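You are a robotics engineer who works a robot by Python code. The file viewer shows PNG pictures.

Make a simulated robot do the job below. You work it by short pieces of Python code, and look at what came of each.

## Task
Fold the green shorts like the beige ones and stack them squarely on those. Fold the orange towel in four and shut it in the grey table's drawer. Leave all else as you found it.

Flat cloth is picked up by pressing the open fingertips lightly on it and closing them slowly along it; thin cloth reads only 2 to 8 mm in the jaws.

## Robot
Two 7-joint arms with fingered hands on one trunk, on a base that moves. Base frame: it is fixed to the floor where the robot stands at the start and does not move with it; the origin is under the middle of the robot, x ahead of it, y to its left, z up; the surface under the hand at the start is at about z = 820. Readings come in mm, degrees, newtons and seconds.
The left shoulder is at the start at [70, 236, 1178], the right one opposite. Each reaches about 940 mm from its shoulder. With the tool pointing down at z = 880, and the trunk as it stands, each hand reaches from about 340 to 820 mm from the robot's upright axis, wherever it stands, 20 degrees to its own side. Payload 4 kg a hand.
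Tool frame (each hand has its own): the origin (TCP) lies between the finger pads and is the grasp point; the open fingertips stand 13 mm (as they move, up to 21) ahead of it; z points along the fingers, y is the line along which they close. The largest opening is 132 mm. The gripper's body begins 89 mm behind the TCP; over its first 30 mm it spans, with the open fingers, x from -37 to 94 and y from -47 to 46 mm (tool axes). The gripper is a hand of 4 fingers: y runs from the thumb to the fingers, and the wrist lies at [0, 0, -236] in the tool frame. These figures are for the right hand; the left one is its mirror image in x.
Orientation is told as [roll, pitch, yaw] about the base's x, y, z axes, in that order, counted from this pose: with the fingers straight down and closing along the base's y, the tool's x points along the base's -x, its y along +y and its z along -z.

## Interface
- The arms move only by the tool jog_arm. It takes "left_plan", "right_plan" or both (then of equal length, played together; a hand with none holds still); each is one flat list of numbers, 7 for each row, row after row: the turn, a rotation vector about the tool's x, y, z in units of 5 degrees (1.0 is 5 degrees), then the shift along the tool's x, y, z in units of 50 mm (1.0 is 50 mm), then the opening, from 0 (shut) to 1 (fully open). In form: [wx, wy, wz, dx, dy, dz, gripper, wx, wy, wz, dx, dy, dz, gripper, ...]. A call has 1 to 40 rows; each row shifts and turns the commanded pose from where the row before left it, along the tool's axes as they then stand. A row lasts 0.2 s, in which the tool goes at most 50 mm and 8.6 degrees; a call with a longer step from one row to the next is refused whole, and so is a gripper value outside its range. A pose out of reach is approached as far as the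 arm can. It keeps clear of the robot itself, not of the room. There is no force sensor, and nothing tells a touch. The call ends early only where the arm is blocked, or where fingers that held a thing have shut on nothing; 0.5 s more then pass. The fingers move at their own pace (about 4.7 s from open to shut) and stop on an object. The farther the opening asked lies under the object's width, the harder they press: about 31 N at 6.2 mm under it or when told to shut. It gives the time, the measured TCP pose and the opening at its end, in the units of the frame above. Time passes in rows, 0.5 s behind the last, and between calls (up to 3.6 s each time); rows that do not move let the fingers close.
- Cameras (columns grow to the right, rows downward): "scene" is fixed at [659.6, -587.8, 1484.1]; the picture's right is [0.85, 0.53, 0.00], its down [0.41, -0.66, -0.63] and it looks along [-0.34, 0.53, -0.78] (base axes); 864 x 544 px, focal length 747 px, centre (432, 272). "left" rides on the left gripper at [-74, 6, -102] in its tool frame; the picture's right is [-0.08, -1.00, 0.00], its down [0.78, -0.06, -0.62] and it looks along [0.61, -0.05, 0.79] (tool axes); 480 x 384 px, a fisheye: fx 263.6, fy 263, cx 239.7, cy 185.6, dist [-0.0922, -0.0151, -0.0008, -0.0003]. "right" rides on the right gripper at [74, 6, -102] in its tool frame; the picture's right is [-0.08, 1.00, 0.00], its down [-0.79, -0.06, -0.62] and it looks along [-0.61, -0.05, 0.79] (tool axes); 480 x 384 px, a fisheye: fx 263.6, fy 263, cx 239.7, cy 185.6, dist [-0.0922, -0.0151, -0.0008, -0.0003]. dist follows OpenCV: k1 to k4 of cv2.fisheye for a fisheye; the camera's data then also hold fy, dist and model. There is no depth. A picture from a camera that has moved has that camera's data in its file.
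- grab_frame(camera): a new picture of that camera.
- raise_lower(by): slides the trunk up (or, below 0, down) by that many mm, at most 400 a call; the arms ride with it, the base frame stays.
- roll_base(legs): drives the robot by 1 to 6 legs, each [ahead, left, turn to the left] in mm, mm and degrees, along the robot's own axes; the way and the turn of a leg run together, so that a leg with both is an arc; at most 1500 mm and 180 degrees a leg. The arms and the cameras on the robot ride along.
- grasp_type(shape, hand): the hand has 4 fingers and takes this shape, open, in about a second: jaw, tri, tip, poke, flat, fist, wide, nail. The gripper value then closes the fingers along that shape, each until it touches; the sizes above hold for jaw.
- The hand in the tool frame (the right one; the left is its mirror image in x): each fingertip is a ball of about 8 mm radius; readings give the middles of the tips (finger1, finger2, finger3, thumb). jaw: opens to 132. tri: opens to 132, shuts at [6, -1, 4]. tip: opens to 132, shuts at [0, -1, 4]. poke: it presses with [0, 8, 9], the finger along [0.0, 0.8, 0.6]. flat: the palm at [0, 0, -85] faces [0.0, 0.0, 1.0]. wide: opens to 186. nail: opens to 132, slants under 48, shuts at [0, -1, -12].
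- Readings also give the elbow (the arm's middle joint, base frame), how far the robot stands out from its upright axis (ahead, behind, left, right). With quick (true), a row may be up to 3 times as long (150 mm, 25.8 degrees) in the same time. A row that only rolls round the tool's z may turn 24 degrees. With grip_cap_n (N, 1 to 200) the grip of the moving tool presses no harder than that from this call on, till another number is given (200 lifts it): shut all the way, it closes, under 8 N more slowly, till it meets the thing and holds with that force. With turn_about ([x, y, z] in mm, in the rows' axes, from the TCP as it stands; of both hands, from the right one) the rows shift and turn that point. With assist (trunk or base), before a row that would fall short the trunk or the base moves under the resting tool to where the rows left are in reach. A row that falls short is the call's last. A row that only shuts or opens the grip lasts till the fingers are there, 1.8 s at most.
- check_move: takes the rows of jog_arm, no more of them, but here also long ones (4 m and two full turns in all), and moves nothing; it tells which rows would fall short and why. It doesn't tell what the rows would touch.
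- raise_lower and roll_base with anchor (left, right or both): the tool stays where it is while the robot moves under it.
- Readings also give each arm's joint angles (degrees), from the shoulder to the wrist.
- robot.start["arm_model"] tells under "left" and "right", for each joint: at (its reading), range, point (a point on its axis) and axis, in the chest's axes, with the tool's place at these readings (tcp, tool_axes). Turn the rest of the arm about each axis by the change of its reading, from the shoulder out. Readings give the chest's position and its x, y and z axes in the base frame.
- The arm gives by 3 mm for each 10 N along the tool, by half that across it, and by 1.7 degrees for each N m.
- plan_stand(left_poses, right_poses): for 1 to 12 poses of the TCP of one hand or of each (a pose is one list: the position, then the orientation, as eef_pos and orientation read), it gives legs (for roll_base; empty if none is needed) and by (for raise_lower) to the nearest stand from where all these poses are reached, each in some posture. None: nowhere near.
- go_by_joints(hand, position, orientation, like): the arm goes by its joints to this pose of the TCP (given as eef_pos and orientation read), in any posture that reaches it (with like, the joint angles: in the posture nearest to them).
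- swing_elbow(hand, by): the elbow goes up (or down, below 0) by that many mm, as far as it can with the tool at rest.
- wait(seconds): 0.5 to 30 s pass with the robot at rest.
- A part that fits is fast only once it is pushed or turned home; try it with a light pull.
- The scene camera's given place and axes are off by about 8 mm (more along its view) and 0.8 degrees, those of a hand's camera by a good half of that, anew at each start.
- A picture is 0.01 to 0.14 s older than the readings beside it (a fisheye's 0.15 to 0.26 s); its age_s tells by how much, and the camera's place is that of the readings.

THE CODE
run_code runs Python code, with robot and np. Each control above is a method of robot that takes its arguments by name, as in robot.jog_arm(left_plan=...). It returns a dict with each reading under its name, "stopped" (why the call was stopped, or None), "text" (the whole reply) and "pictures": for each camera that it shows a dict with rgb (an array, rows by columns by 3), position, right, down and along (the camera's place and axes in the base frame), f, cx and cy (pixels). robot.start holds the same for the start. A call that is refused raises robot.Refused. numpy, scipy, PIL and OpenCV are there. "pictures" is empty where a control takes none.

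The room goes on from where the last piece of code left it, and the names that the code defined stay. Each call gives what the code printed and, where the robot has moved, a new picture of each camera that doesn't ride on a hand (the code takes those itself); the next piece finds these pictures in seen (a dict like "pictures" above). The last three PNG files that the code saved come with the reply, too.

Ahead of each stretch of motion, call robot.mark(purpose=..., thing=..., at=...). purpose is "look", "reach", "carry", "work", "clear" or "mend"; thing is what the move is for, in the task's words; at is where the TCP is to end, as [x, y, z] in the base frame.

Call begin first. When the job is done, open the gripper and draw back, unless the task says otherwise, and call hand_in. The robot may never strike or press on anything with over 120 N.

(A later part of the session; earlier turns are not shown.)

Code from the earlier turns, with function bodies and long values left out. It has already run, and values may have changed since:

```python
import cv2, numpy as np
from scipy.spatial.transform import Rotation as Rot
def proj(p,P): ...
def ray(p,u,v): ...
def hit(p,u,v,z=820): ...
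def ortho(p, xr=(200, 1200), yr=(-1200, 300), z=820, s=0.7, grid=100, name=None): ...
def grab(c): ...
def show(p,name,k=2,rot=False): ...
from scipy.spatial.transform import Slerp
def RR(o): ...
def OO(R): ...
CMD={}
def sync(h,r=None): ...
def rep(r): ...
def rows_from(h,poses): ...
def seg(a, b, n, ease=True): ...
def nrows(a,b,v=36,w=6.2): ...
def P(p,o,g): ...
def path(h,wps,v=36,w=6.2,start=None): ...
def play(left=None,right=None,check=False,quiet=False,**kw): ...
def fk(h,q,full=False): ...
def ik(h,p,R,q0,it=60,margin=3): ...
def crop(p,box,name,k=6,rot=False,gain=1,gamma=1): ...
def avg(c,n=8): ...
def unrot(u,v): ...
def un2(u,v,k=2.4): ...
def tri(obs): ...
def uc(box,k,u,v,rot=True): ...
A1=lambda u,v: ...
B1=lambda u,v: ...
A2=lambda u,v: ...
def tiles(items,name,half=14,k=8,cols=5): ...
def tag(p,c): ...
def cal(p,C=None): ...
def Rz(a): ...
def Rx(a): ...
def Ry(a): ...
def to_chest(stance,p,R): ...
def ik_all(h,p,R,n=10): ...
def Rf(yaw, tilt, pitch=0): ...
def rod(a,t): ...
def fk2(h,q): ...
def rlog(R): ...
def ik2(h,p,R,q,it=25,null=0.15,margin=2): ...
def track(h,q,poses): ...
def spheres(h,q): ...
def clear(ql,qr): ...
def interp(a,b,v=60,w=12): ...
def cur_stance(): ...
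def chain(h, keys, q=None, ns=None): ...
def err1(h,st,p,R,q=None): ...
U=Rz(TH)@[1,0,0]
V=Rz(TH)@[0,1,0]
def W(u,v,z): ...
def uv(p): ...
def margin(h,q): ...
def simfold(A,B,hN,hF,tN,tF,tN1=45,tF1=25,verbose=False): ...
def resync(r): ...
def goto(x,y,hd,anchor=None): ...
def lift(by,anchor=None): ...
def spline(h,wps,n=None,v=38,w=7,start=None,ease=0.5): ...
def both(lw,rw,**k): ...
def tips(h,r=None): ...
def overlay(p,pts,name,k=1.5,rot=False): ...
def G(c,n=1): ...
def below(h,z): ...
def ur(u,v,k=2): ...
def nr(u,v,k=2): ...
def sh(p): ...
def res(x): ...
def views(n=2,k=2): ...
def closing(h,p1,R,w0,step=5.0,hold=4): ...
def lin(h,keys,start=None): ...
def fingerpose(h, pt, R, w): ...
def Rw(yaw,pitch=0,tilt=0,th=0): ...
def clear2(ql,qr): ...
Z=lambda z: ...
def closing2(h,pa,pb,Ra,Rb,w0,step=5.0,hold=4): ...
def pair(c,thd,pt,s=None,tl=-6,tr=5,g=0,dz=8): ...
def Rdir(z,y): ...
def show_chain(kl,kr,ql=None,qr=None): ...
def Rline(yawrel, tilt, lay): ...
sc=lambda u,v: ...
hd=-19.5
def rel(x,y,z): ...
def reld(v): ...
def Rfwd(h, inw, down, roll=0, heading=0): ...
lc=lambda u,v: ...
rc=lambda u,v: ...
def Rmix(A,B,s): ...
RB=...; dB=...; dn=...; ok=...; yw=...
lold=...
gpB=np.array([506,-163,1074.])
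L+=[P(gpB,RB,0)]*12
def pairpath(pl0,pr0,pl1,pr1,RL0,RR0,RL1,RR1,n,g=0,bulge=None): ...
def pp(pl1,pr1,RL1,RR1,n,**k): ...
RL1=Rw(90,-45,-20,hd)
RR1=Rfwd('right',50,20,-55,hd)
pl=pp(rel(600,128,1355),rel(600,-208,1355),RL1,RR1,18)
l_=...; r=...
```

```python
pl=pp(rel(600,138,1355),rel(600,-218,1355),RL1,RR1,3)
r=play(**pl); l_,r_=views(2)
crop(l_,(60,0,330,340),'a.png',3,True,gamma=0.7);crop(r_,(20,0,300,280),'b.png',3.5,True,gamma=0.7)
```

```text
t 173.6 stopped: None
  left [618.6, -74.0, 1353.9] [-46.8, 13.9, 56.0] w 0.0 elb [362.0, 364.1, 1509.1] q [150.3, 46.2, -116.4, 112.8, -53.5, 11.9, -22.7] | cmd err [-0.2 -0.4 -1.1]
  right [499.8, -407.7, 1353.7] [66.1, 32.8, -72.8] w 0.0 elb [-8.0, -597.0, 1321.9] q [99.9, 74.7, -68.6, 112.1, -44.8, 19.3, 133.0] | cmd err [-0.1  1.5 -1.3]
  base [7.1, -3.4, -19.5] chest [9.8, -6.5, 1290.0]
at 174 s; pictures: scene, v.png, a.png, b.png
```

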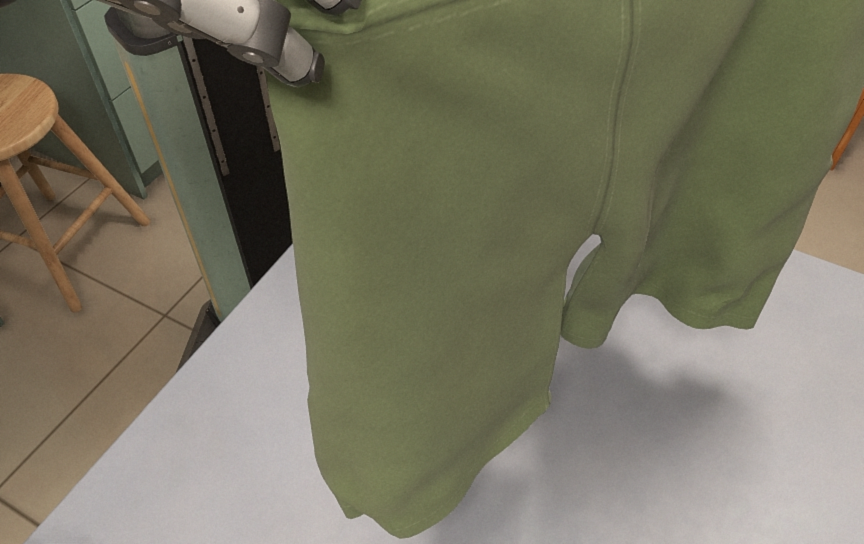

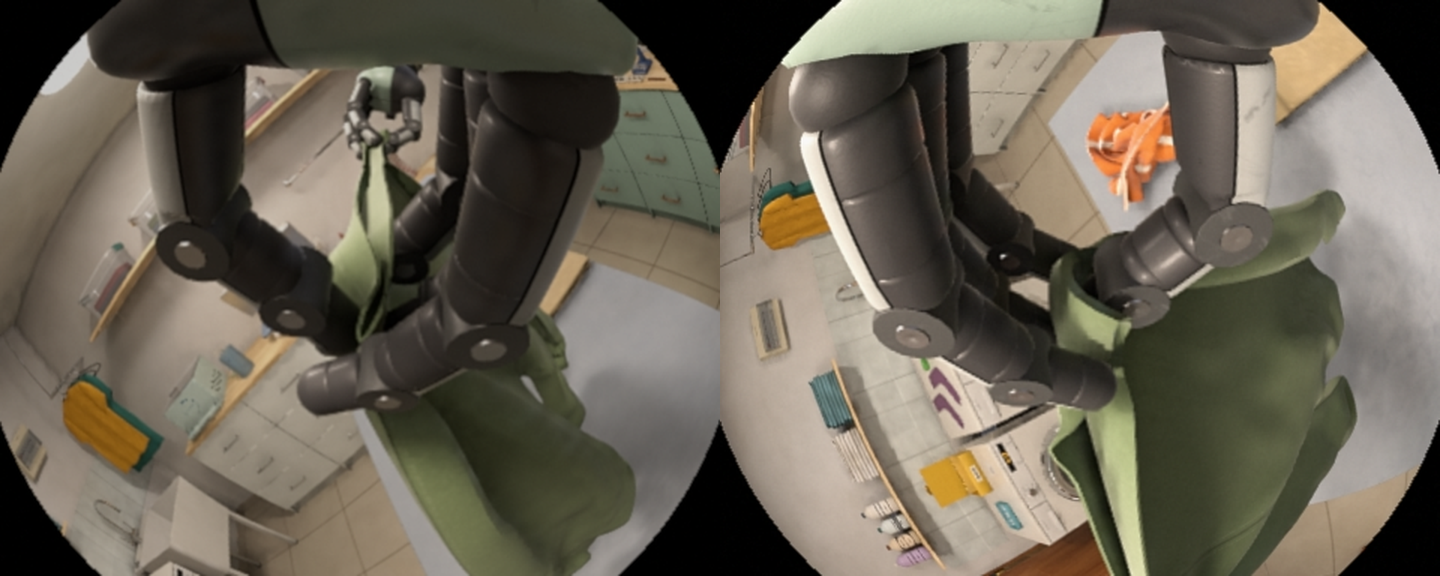

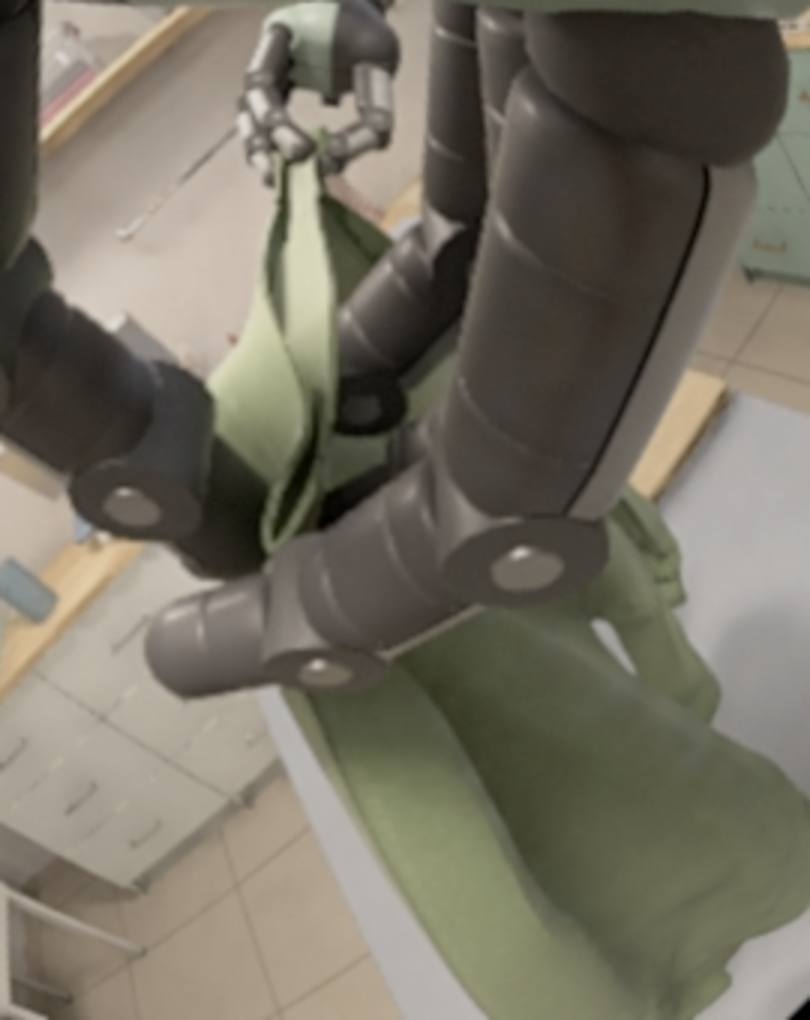

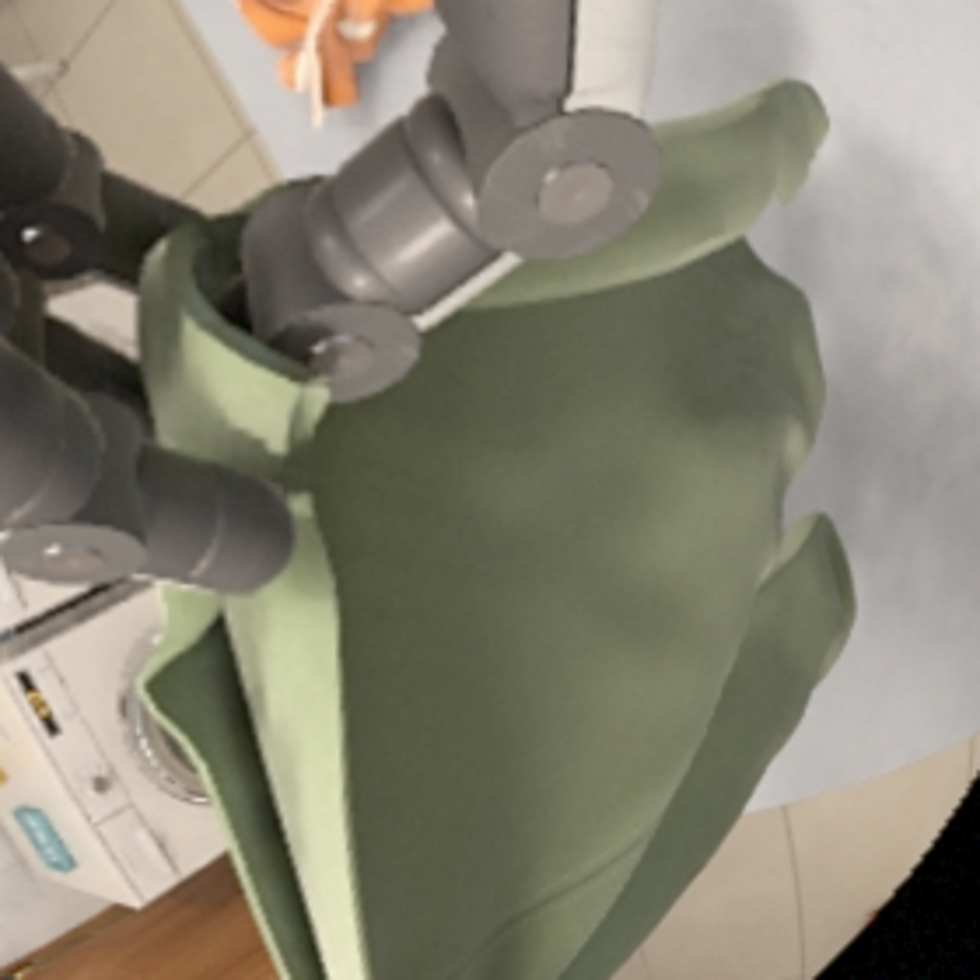

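```python
s3=(-170,-250,3,1290); s4=(60,-215,3,1290)
for pr,tr,yr in [(-25,50,-90),(-10,55,-90),(0,60,-90),(-10,55,-75)]:
    kr=[(s3,np.array([430,-440,1350]),Rw(yr,pr,tr,3)),(s3,np.array([560,-400,1130]),Rw(yr,pr,tr-10,3)),(s4,np.array([560,-400,1130]),Rw(yr,pr,tr-10,3)),(s4,np.array([760,-378,865]),Rw(-90,-10,30,3))]
    kl=[(s3,np.array([415,-90,1350]),Rw(115,-40,-25,3)),(s3,np.array([545,-50,1130]),Rw(110,-25,-25,3)),(s4,np.array([545,-50,1130]),Rw(110,-25,-25,3)),(s4,np.array([745,-28,865]),Rw(90,-10,-10,3))]
    print(pr,tr,yr); show_chain(kl,kr)
```

```text
-25 50 -90
  L [ 139.   48. -104.  108.  -59.   16.   -2.] 0 0  R [112.  59. -76.  85. -74.  41. 127.] 0 0 (290, (16, 16))
  L [ 110.   37. -108.   78.  -51.   19.  -26.] 0 0  R [ 96.  45. -89.  71. -56.  28. 118.] 0 0 (288, (16, 16))
  L [114.  61. -98. 132. -60.   3.   0.] 0 0  R [ 91.  81. -79. 126. -54.  19. 136.] 0 0 (288, (16, 16))
  L [  87.   20. -112.   59.  -55.   10.  -48.] 0 0  R [ 77.  32. -95.  52. -54.  23. 111.] 0 0 (280, (16, 16))
-10 55 -90
  L [ 139.   48. -104.  108.  -59.   16.   -2.] 0 0  R [118.  51. -87.  70. -82.  55. 124.] 0 0 (291, (16, 16))
  L [ 110.   37. -108.   78.  -51.   19.  -26.] 0 0  R [ 102.   32. -106.   48.  -60.   53.  119.] 0 0 (289, (16, 16))
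  L [114.  61. -98. 132. -60.   3.   0.] 0 0  R [ 95.  75. -84. 115. -59.  32. 139.] 0 0 (289, (16, 16))
  L [  87.   20. -112.   59.  -55.   10.  -48.] 0 0  R [ 78.  33. -98.  54. -52.  25. 114.] 1 1 (280, (16, 16))
0 60 -90
  L [ 139.   48. -104.  108.  -59.   16.   -2.] 0 0  R [ 122.   46. -100.   62.  -82.   70.  124.] 0 0 (292, (16, 16))
  L [ 110.   37. -108.   78.  -51.   19.  -26.] 0 0  R [ 103.   23. -123.   33.  -53.   78.  127.] 1 1 (290, (16, 16))
  L [114.  61. -98. 132. -60.   3.   0.] 0 0  R [ 92.  71. -83. 107. -62.  42. 141.] 0 0 (290, (16, 16))
  L [  87.   20. -112.   59.  -55.   10.  -48.] 0 0  R [ 78.  33. -98.  54. -52.  25. 114.] 0 0 (280, (16, 16))
-10 55 -75
  L [ 139.   48. -104.  108.  -59.   16.   -2.] 0 0  R [118.  51. -87.  70. -82.  55. 109.] 0 0 (291, (16, 16))
  L [ 110.   37. -108.   78.  -51.   19.  -26.] 0 0  R [ 103.   32. -107.   49.  -59.   54.  105.] 0 0 (289, (16, 16))
  L [114.  61. -98. 132. -60.   3.   0.] 0 0  R [ 97.  75. -86. 115. -59.  33. 125.] 0 0 (289, (16, 16))
  L [  87.   20. -112.   59.  -55.   10.  -48.] 0 0  R [ 78.  33. -98.  54. -52.  24. 114.] 1 1 (280, (16, 16))
at 174 s; pictures: none, as the robot has not moved
```

```python
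robot.mark(purpose='mend',thing='lay the green shorts flat',at=[430,-440,1350])
goto(-170,-250,3)
RL2=Rw(118,-40,-25,3); RR2=Rw(-100,-8,55,3)
c=np.array([425,-270,1345.]); sp2=349
pl=pp(c+V*sp2/2,c-V*sp2/2,RL2,RR2,8)
r=play(**pl,check=True)
if 'fall short' not in r['text']:
    r=play(**pl); l_,r_=views(2)
```

```text
t 175.8 stopped: None
  left [425.0, -74.5, 1352.1] [-46.7, 14.1, 78.6] w 0.0 elb [18.1, 229.1, 1509.1] q [150.2, 46.4, -116.5, 112.8, -53.5, 11.9, -22.9] | cmd err [0. 0. 0.]
  right [443.1, -429.0, 1353.4] [65.9, 32.8, -50.3] w 0.0 elb [45.8, -801.0, 1322.1] q [100.0, 74.6, -68.6, 112.0, -44.9, 19.3, 133.0] | cmd err [0. 0. 0.]
  base [-169.5, -245.8, 2.9] chest [-163.7, -247.1, 1289.6]
every row is in reach
left fingertips at the last pose, as now bent (base frame): [[416.0, -78.0, 1334.0], [408.0, -107.0, 1336.0], [421.0, -119.0, 1355.0], [419.0, -98.0, 1346.0]]
right fingertips at the last pose, as now bent (base frame): [[429.0, -431.0, 1363.0], [444.0, -440.0, 1341.0], [432.0, -457.0, 1325.0], [426.0, -444.0, 1344.0]]
t 177.9 stopped: None
  left [414.1, -99.3, 1345.1] [-31.0, 35.9, 101.1] w 0.0 elb [33.2, 231.9, 1495.0] q [145.2, 47.3, -111.0, 111.3, -54.0, 16.6, 5.2] | cmd err [-1.2 -3.5  0.1]
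  right [433.5, -446.9, 1345.6] [0.1, 55.4, -92.7] w 0.0 elb [131.2, -724.1, 1414.1] q [121.5, 51.8, -93.7, 71.8, -78.8, 58.9, 136.6] | cmd err [-1.2 -2.7  0.6]
  base [-169.6, -246.2, 2.9] chest [-164.4, -249.4, 1290.3]
at 178 s; pictures: scene, v.png
```

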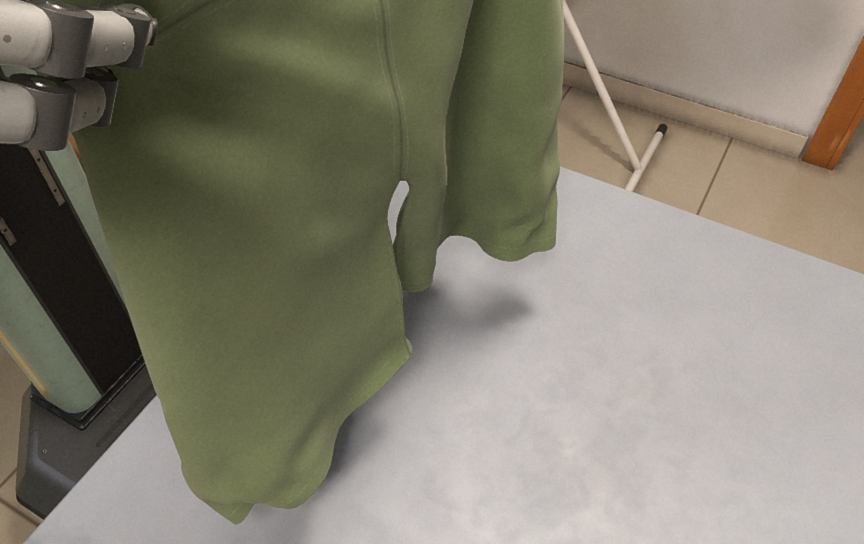

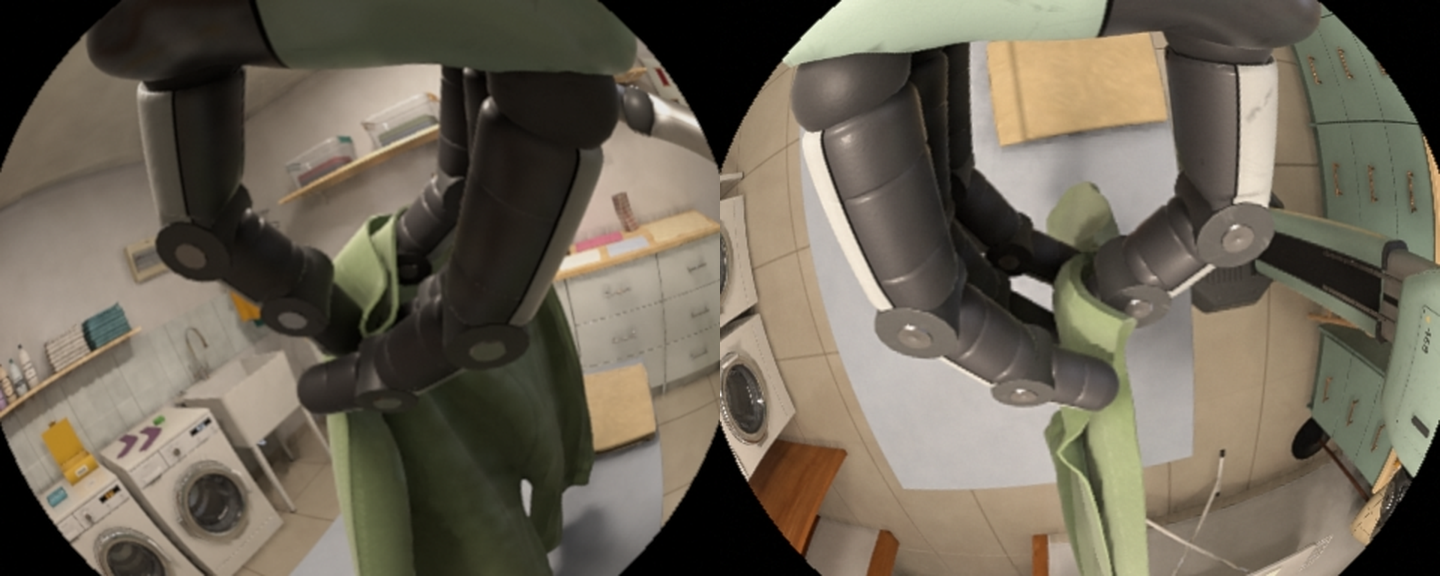

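```python
RL3=Rw(112,-25,-28,3); RR3=Rw(-97,-10,52,3)
def two(c,RL,RR,s=sp2): c=np.array(c,float); return P(c+V*s/2,RL,0),P(c-V*s/2,RR,0)
ks=[two([262,-250,1335],RL3,RR3),two([262,-245,1285],RL3,RR3),two([345,-235,1225],RL3,RR3),two([560,-222,1040],Rw(100,-25,-25,3),Rw(-92,-20,40,3))]
pl=both([k[0] for k in ks],[k[1] for k in ks],v=28); print(len(pl['left']))
r=play(**pl,check=True)
```

```text
22
every row is in reach
left fingertips at the last pose, as now bent (base frame): [[555.0, -29.0, 1032.0], [541.0, -56.0, 1030.0], [552.0, -73.0, 1047.0], [554.0, -51.0, 1041.0]]
right fingertips at the last pose, as now bent (base frame): [[560.0, -379.0, 1051.0], [580.0, -393.0, 1038.0], [575.0, -414.0, 1025.0], [562.0, -397.0, 1036.0]]
at 181 s; pictures: scene
```

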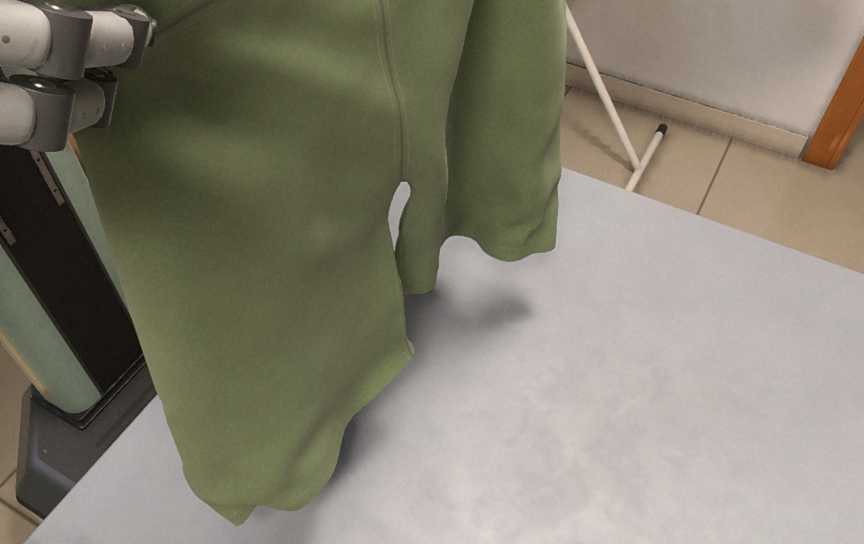

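```python
k0=two([250,-245,1335],RL3,RR3)
p1=both([k0[0]],[k0[1]],v=22)
ks=[two([272,-243,1297],RL3,RR3),two([352,-236,1225],RL3,RR3),two([560,-224,1035],Rw(100,-25,-25,3),Rw(-92,-20,40,3))]
a=spline('left',[k[0] for k in ks],v=24,start=k0[0]); b=spline('right',[k[1] for k in ks],v=24,start=k0[1],n=len(a)); a=spline('left',[k[0] for k in ks],v=24,start=k0[0],n=len(b))
pl=dict(left=p1['left']+[k0[0]]*2+a,right=p1['right']+[k0[1]]*2+b)
r=play(**pl,check=True)
if 'fall short' not in r['text']:
    r=play(**pl); l_,r_=views(2)
```

```text
every row is in reach
left fingertips at the last pose, as now bent (base frame): [[555.0, -32.0, 1027.0], [541.0, -58.0, 1026.0], [552.0, -76.0, 1042.0], [554.0, -53.0, 1036.0]]
right fingertips at the last pose, as now bent (base frame): [[560.0, -381.0, 1046.0], [580.0, -395.0, 1033.0], [575.0, -416.0, 1020.0], [562.0, -399.0, 1031.0]]
t 188.5 stopped: None
  left [549.6, -53.4, 1035.5] [-22.9, 26.7, 91.7] w 0.0 elb [163.2, 192.1, 1362.9] q [107.4, 37.3, -119.6, 81.8, -36.9, 15.8, -32.1] | cmd err [-0.7 -3.6  0.5]
  right [568.7, -401.1, 1035.9] [24.0, 38.0, -73.4] w 0.0 elb [201.9, -675.0, 1301.9] q [93.5, 41.8, -100.9, 67.2, -45.5, 32.3, 123.1] | cmd err [-1.  -2.9  0.9]
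  base [-169.6, -246.2, 2.9] chest [-162.4, -249.6, 1289.9]
at 188 s; pictures: scene, v.png
```

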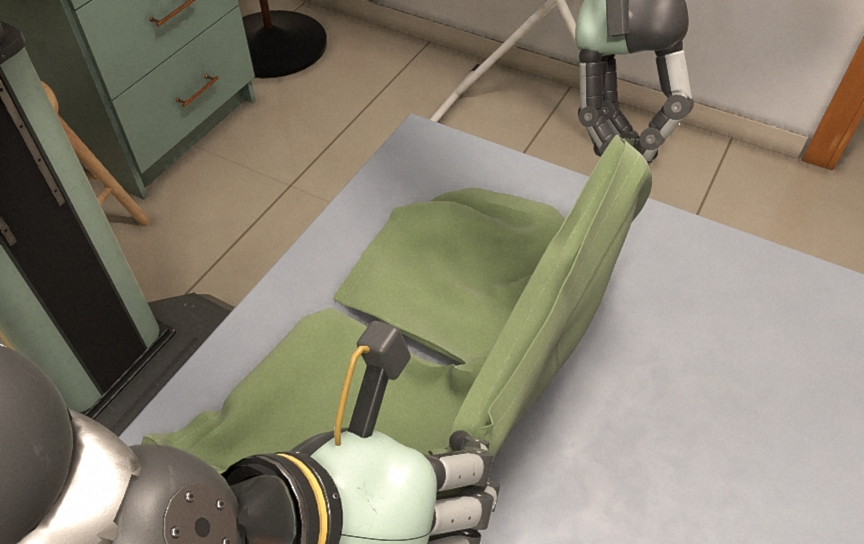

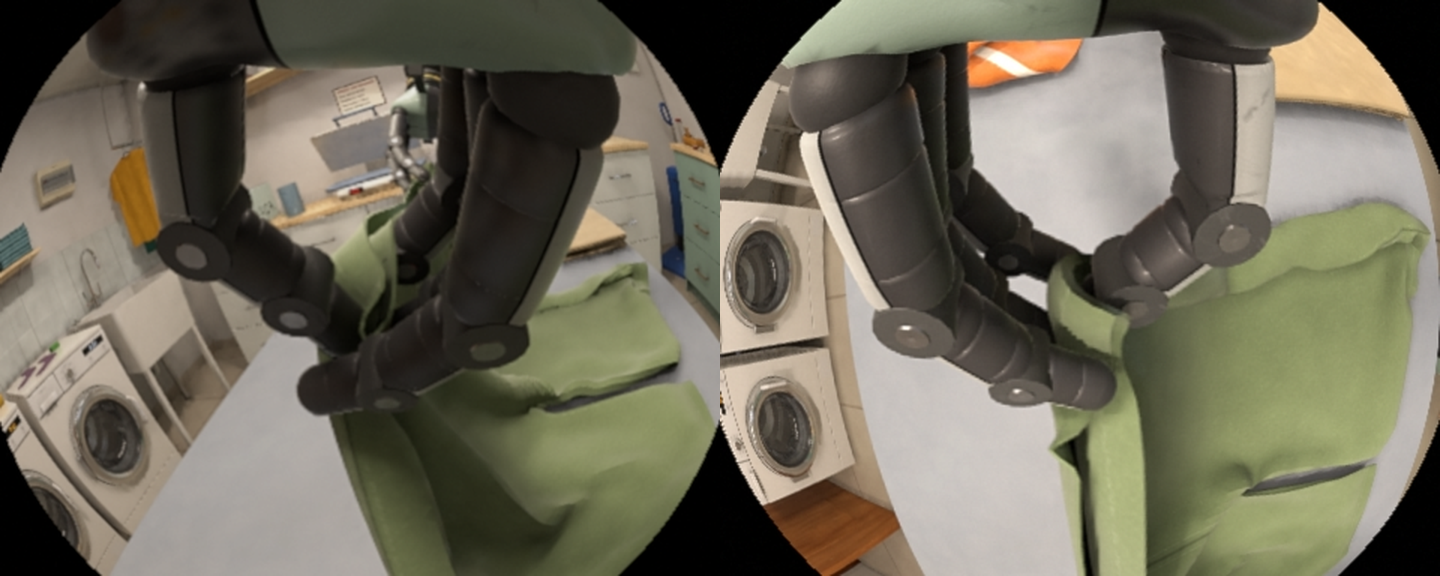

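```python
S9=G('scene',4); crop(S9,(320,150,620,390),'a.png',3.6,gamma=0.9)
ortho(S9,xr=(200,620),yr=(-560,120),z=826,s=1.6,grid=50,name='b.png')
r_=G('right',4); crop(r_,(0,120,200,300),'c.png',5,True,gamma=0.9)
```

```text
at 189 s; pictures: a.png, b.png, c.png
```

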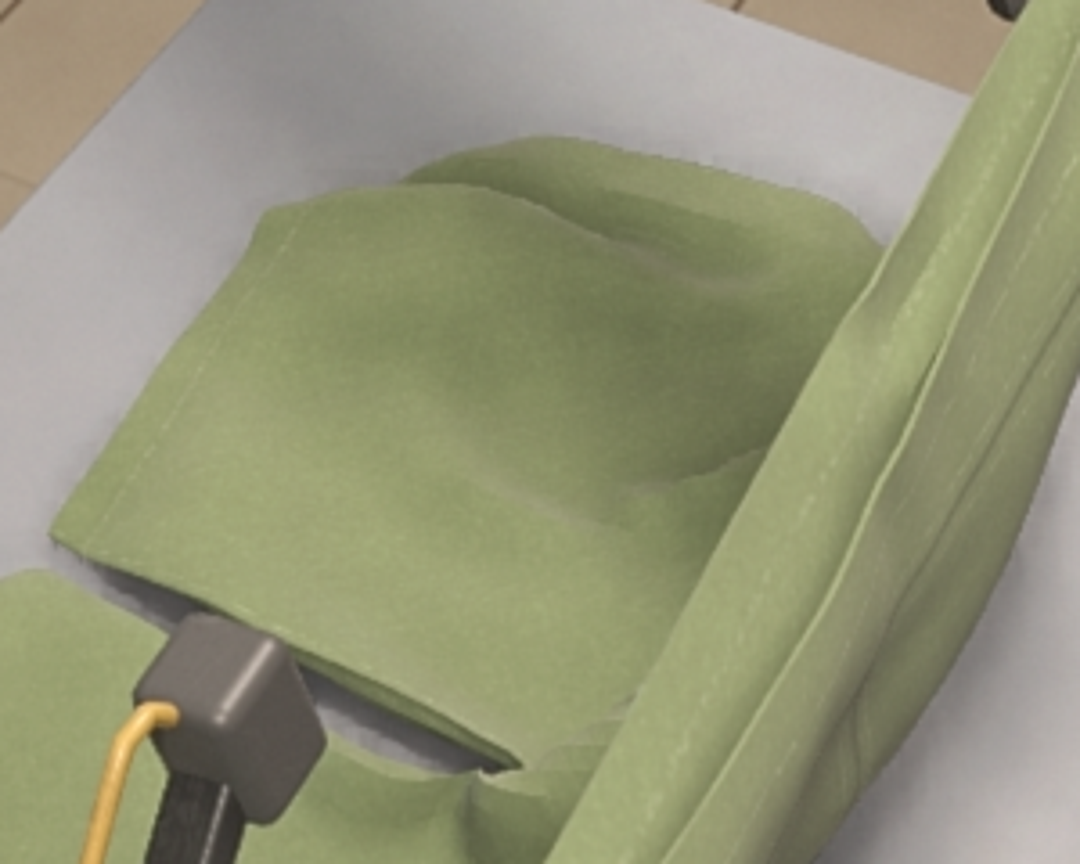

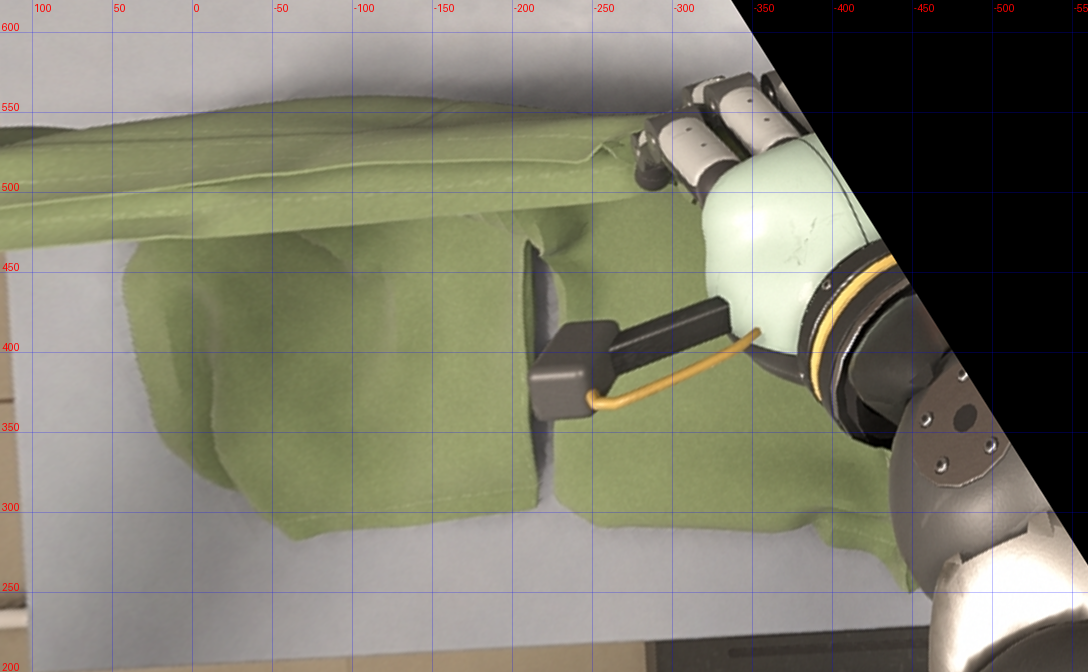

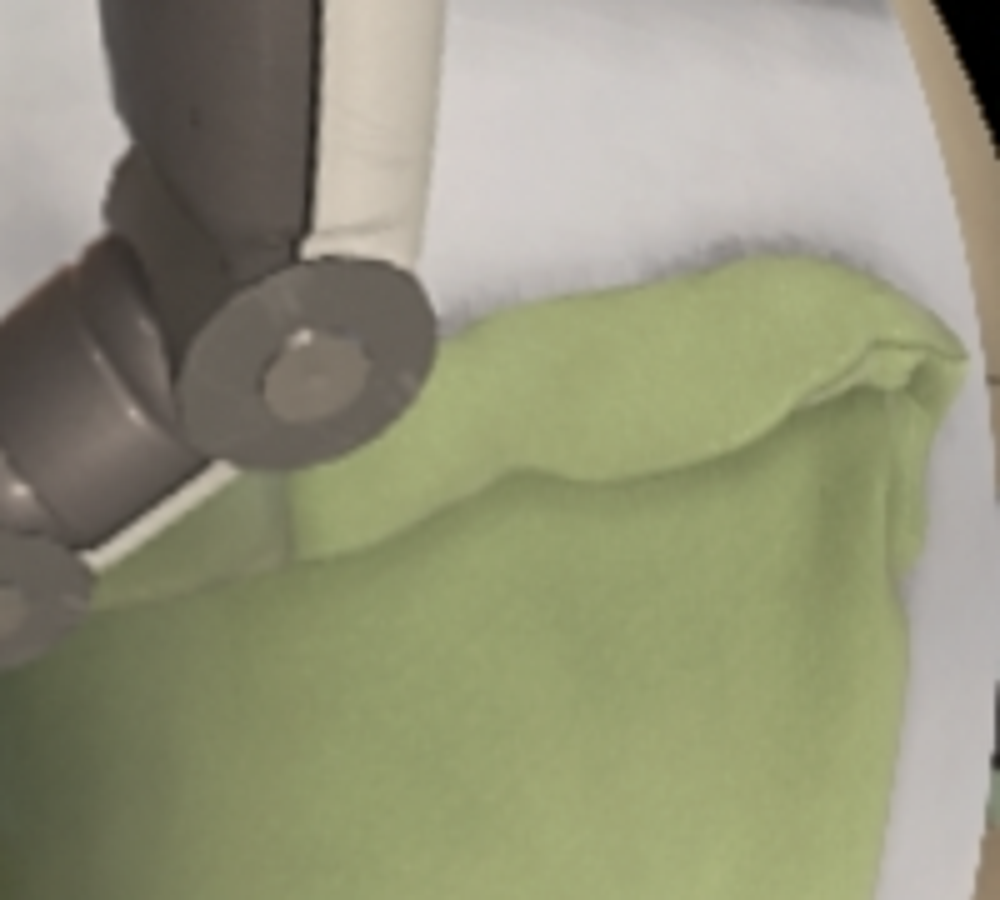

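```python
goto(70,-235,3,anchor='both')
sp2=347
ks=[two([665,-214,945],Rw(95,-18,-15,3),Rw(-90,-15,30,3),sp2),two([760,-207,856],Rw(90,-8,-8,3),Rw(-90,-8,20,3),sp2)]
pl=both([k[0] for k in ks],[k[1] for k in ks],v=24); print(len(pl['left']))
r=play(**pl,check=True)
if 'fall short' not in r['text']:
    r=play(**pl); l_,r_=views(2)
```

```text
t 194.3 stopped: None
  left [549.5, -52.9, 1036.2] [-22.9, 26.8, 91.8] w 0.0 elb [276.9, 308.9, 1356.1] q [117.4, 63.9, -121.2, 133.9, -44.5, -7.5, -19.5] | cmd err [0. 0. 0.]
  right [568.4, -400.9, 1035.9] [24.1, 37.9, -73.2] w 0.0 elb [278.9, -795.0, 1289.0] q [91.4, 76.9, -96.4, 124.7, -43.9, 11.8, 135.7] | cmd err [0. 0. 0.]
  base [70.8, -235.9, 3.1] chest [74.6, -238.0, 1289.4]
12
every row is in reach
left fingertips at the last pose, as now bent (base frame): [[756.0, -12.0, 852.0], [739.0, -36.0, 847.0], [752.0, -58.0, 855.0], [755.0, -35.0, 854.0]]
right fingertips at the last pose, as now bent (base frame): [[763.0, -358.0, 861.0], [781.0, -377.0, 850.0], [772.0, -401.0, 846.0], [763.0, -380.0, 853.0]]
t 197.3 stopped: None
  left [749.9, -34.1, 856.6] [-8.0, 7.9, 91.8] w 0.0 elb [460.0, 109.2, 1289.0] q [92.8, 19.4, -125.0, 62.7, -48.2, 16.4, -40.0] | cmd err [-0.4 -0.3  0.6]
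  right [769.3, -379.5, 856.9] [8.7, 19.9, -84.0] w 0.0 elb [475.9, -591.9, 1247.2] q [83.8, 28.6, -107.2, 59.5, -51.4, 17.4, 124.9] | cmd err [-0.4  0.7  0.9]
  base [70.7, -235.9, 3.1] chest [75.9, -237.7, 1290.2]
at 197 s; pictures: scene, v.png
```

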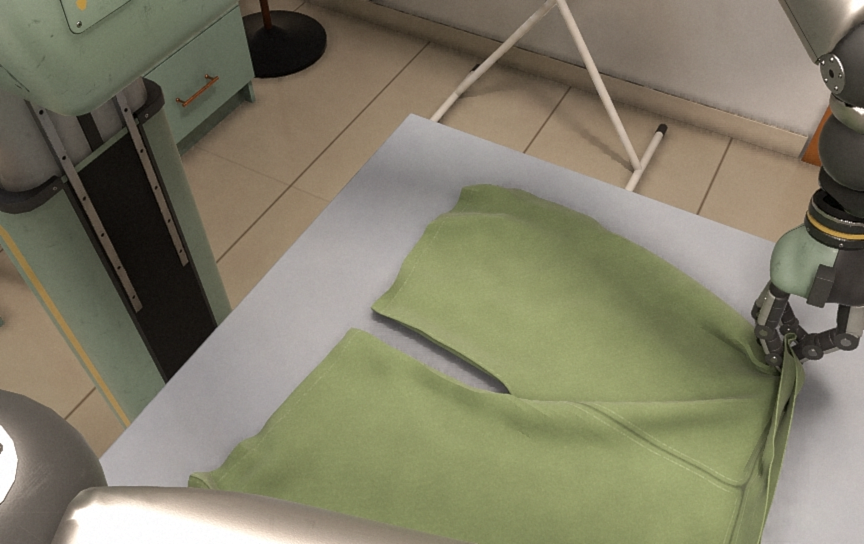

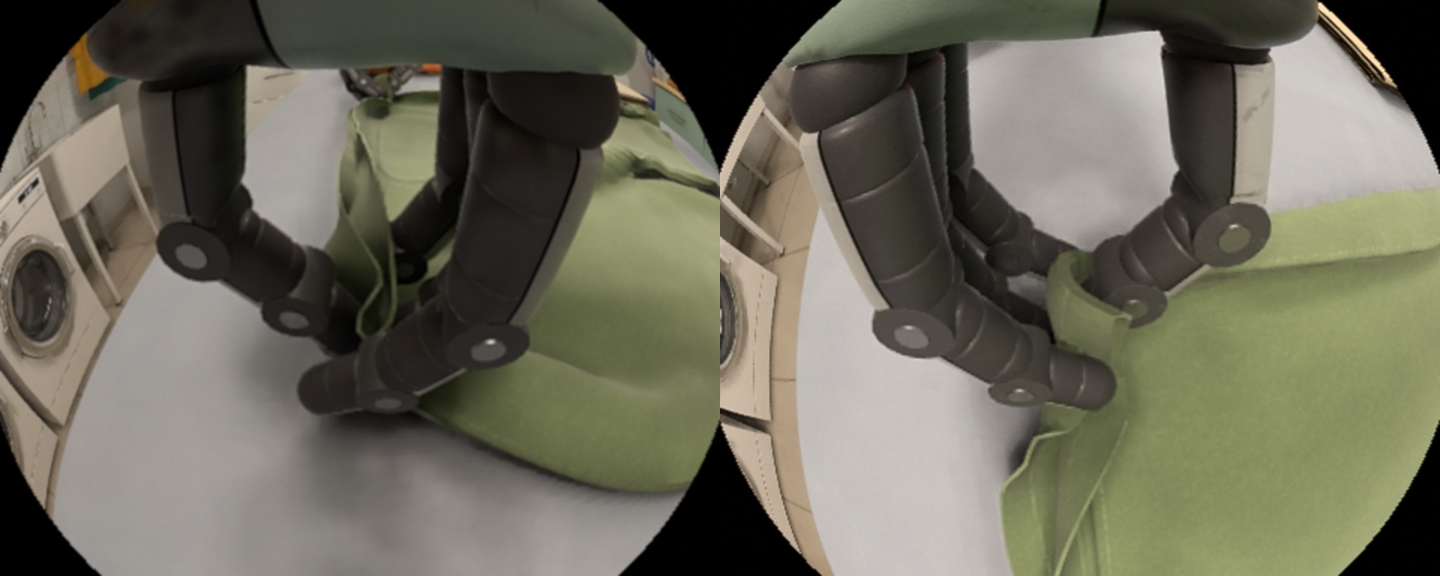

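```python
robot.mark(purpose='clear',thing='green shorts',at=[800,-385,930])
go=48/132
pL,RL_,_=CMD['left']; pR,RR_,_=CMD['right']
L=lin('left',[(P(pL+U*18,RL_,go),9),(P(pL+U*62+Z(2),Rw(90,-14,-8,3),go),4),(P(pL+U*45+Z(80),Rw(90,-14,-8,3),go),3)])
R_=lin('right',[(P(pR+U*18+Z(4),RR_,go),9),(P(pR+U*62+Z(5),Rw(-90,-14,15,3),go),4),(P(pR+U*45+Z(85),Rw(-90,-14,15,3),go),3)])
r=play(left=L,right=R_,check=True)
if 'fall short' not in r['text']:
    r=play(left=L,right=R_); l_,r_=views(2)
    S9=G('scene',3); ortho(S9,xr=(200,860),yr=(-600,150),z=826,s=1.3,grid=50,name='b.png')
```

```text
every row is in reach
left fingertips at the last pose, as now bent (base frame): [[801.0, -10.0, 933.0], [785.0, -34.0, 926.0], [798.0, -56.0, 935.0], [799.0, -33.0, 934.0]]
right fingertips at the last pose, as now bent (base frame): [[808.0, -355.0, 943.0], [826.0, -375.0, 936.0], [817.0, -399.0, 932.0], [809.0, -377.0, 936.0]]
t 201.0 stopped: None
  left [795.5, -31.9, 936.3] [-14.2, 7.7, 91.0] w 48.0 elb [457.2, 112.0, 1323.0] q [98.3, 20.0, -120.7, 61.5, -52.2, 15.3, -42.9] | cmd err [ 0.3 -0.6  0.3]
  right [814.2, -377.1, 940.4] [14.5, 14.4, -83.2] w 48.4 elb [483.9, -578.1, 1296.9] q [92.9, 26.0, -108.5, 59.6, -55.7, 14.6, 127.1] | cmd err [-0.4  0.6 -0.6]
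  base [70.7, -235.9, 3.1] chest [76.2, -237.6, 1289.7]
at 201 s; pictures: scene, v.png, b.png
```

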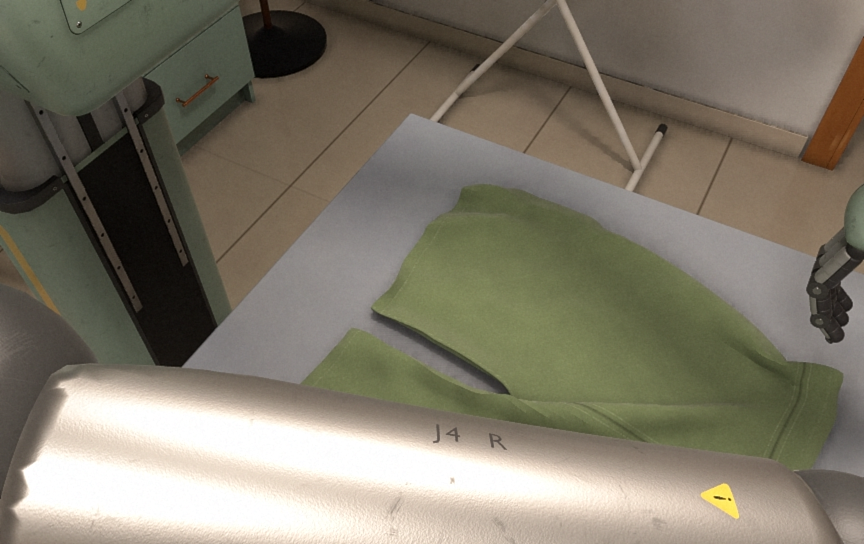

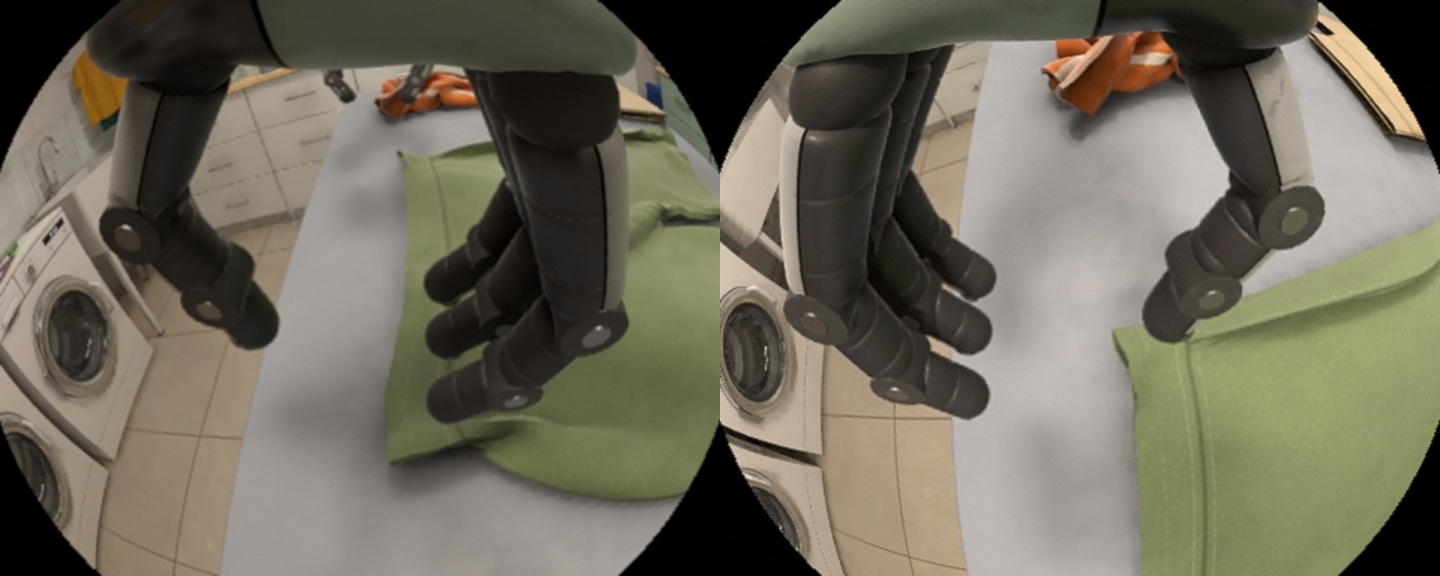

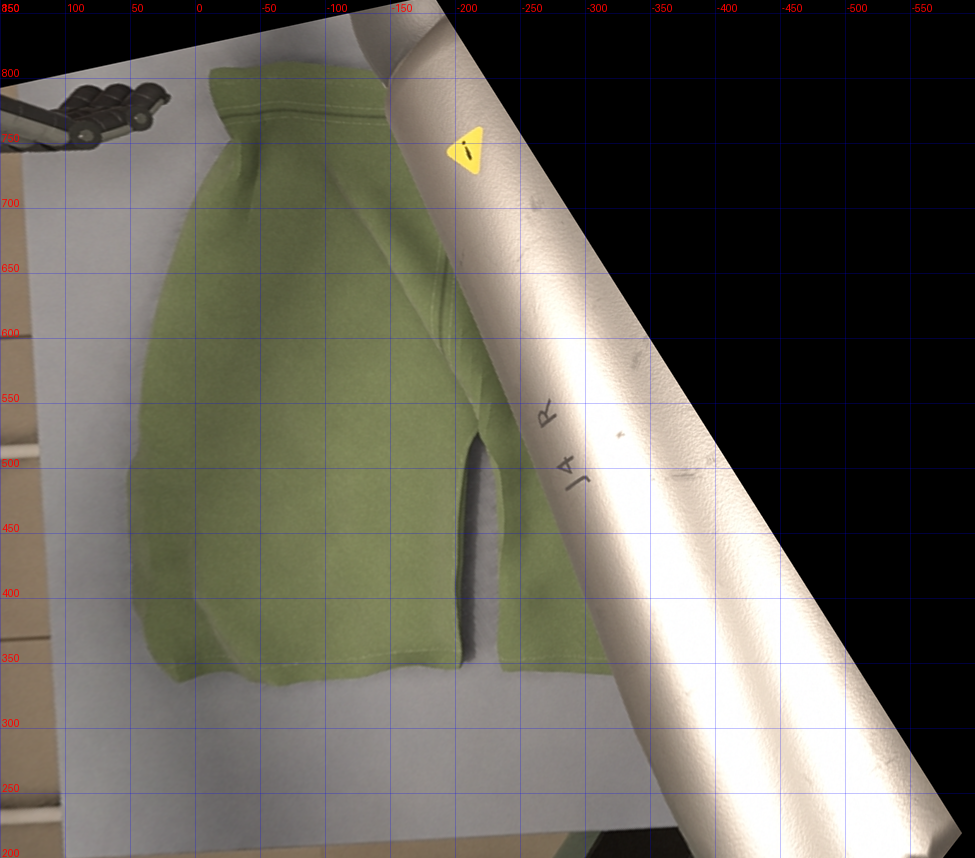

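```python
robot.mark(purpose='mend',thing='bunched hem corner of the green shorts',at=[310,-450,840])
goto(-60,-310,3)
lw=[P([520,-170,930],Rw(90,-8,-8,3),0),P([385,-272,885],Rw(90,-5,-10,3),0)]
rw=[P([520,-470,960],Rw(0,-10,5,3),.45),P([325,-460,910],Rw(90,0,0,3),.45)]
pl=both(lw,rw); print(len(pl['left']))
r=play(**pl,check=True)
if 'fall short' not in r['text']:
    r=play(**pl); l_,r_=views(3)
    ortho(r_,xr=(230,630),yr=(-580,-200),z=828,s=2.2,grid=50,name='a.png')
    S9=G('scene',3)
```

```text
t 203.0 stopped: None
  left [663.2, -109.7, 936.4] [-14.2, 7.7, 90.8] w 48.0 elb [324.8, 35.0, 1322.9] q [98.3, 20.0, -120.7, 61.4, -52.1, 15.3, -43.0] | cmd err [0. 0. 0.]
  right [680.5, -455.7, 940.4] [14.5, 14.4, -83.4] w 48.4 elb [349.9, -654.9, 1297.3] q [92.9, 26.0, -108.5, 59.5, -55.7, 14.7, 127.1] | cmd err [0. 0. 0.]
  base [-63.7, -310.6, 2.6] chest [-56.6, -313.8, 1290.0]
28
every row is in reach
left fingertips at the last pose, as now bent (base frame): [[353.0, -252.0, 873.0], [353.0, -275.0, 877.0], [354.0, -297.0, 881.0], [418.0, -271.0, 885.0]]
right fingertips at the last pose, as now bent (base frame): [[294.0, -484.0, 905.0], [293.0, -461.0, 905.0], [292.0, -438.0, 905.0], [359.0, -458.0, 907.0]]
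t 209.1 stopped: None
  left [384.5, -271.5, 884.6] [-5.2, 10.0, 91.9] w 0.0 elb [324.0, 42.0, 1299.9] q [93.7, 21.5, -113.1, 112.3, -58.2, -9.9, -2.6] | cmd err [-0.5  0.5 -0.4]
  right [324.6, -459.5, 910.3] [-0.1, 0.0, 93.1] w 58.7 elb [320.1, -708.0, 1359.2] q [106.6, 34.9, -124.6, 130.4, -62.2, -5.4, -0.2] | cmd err [-0.4  0.5  0.3]
  base [-63.6, -310.5, 2.6] chest [-57.8, -313.8, 1290.5]
at 209 s; pictures: scene, v.png, a.png
```

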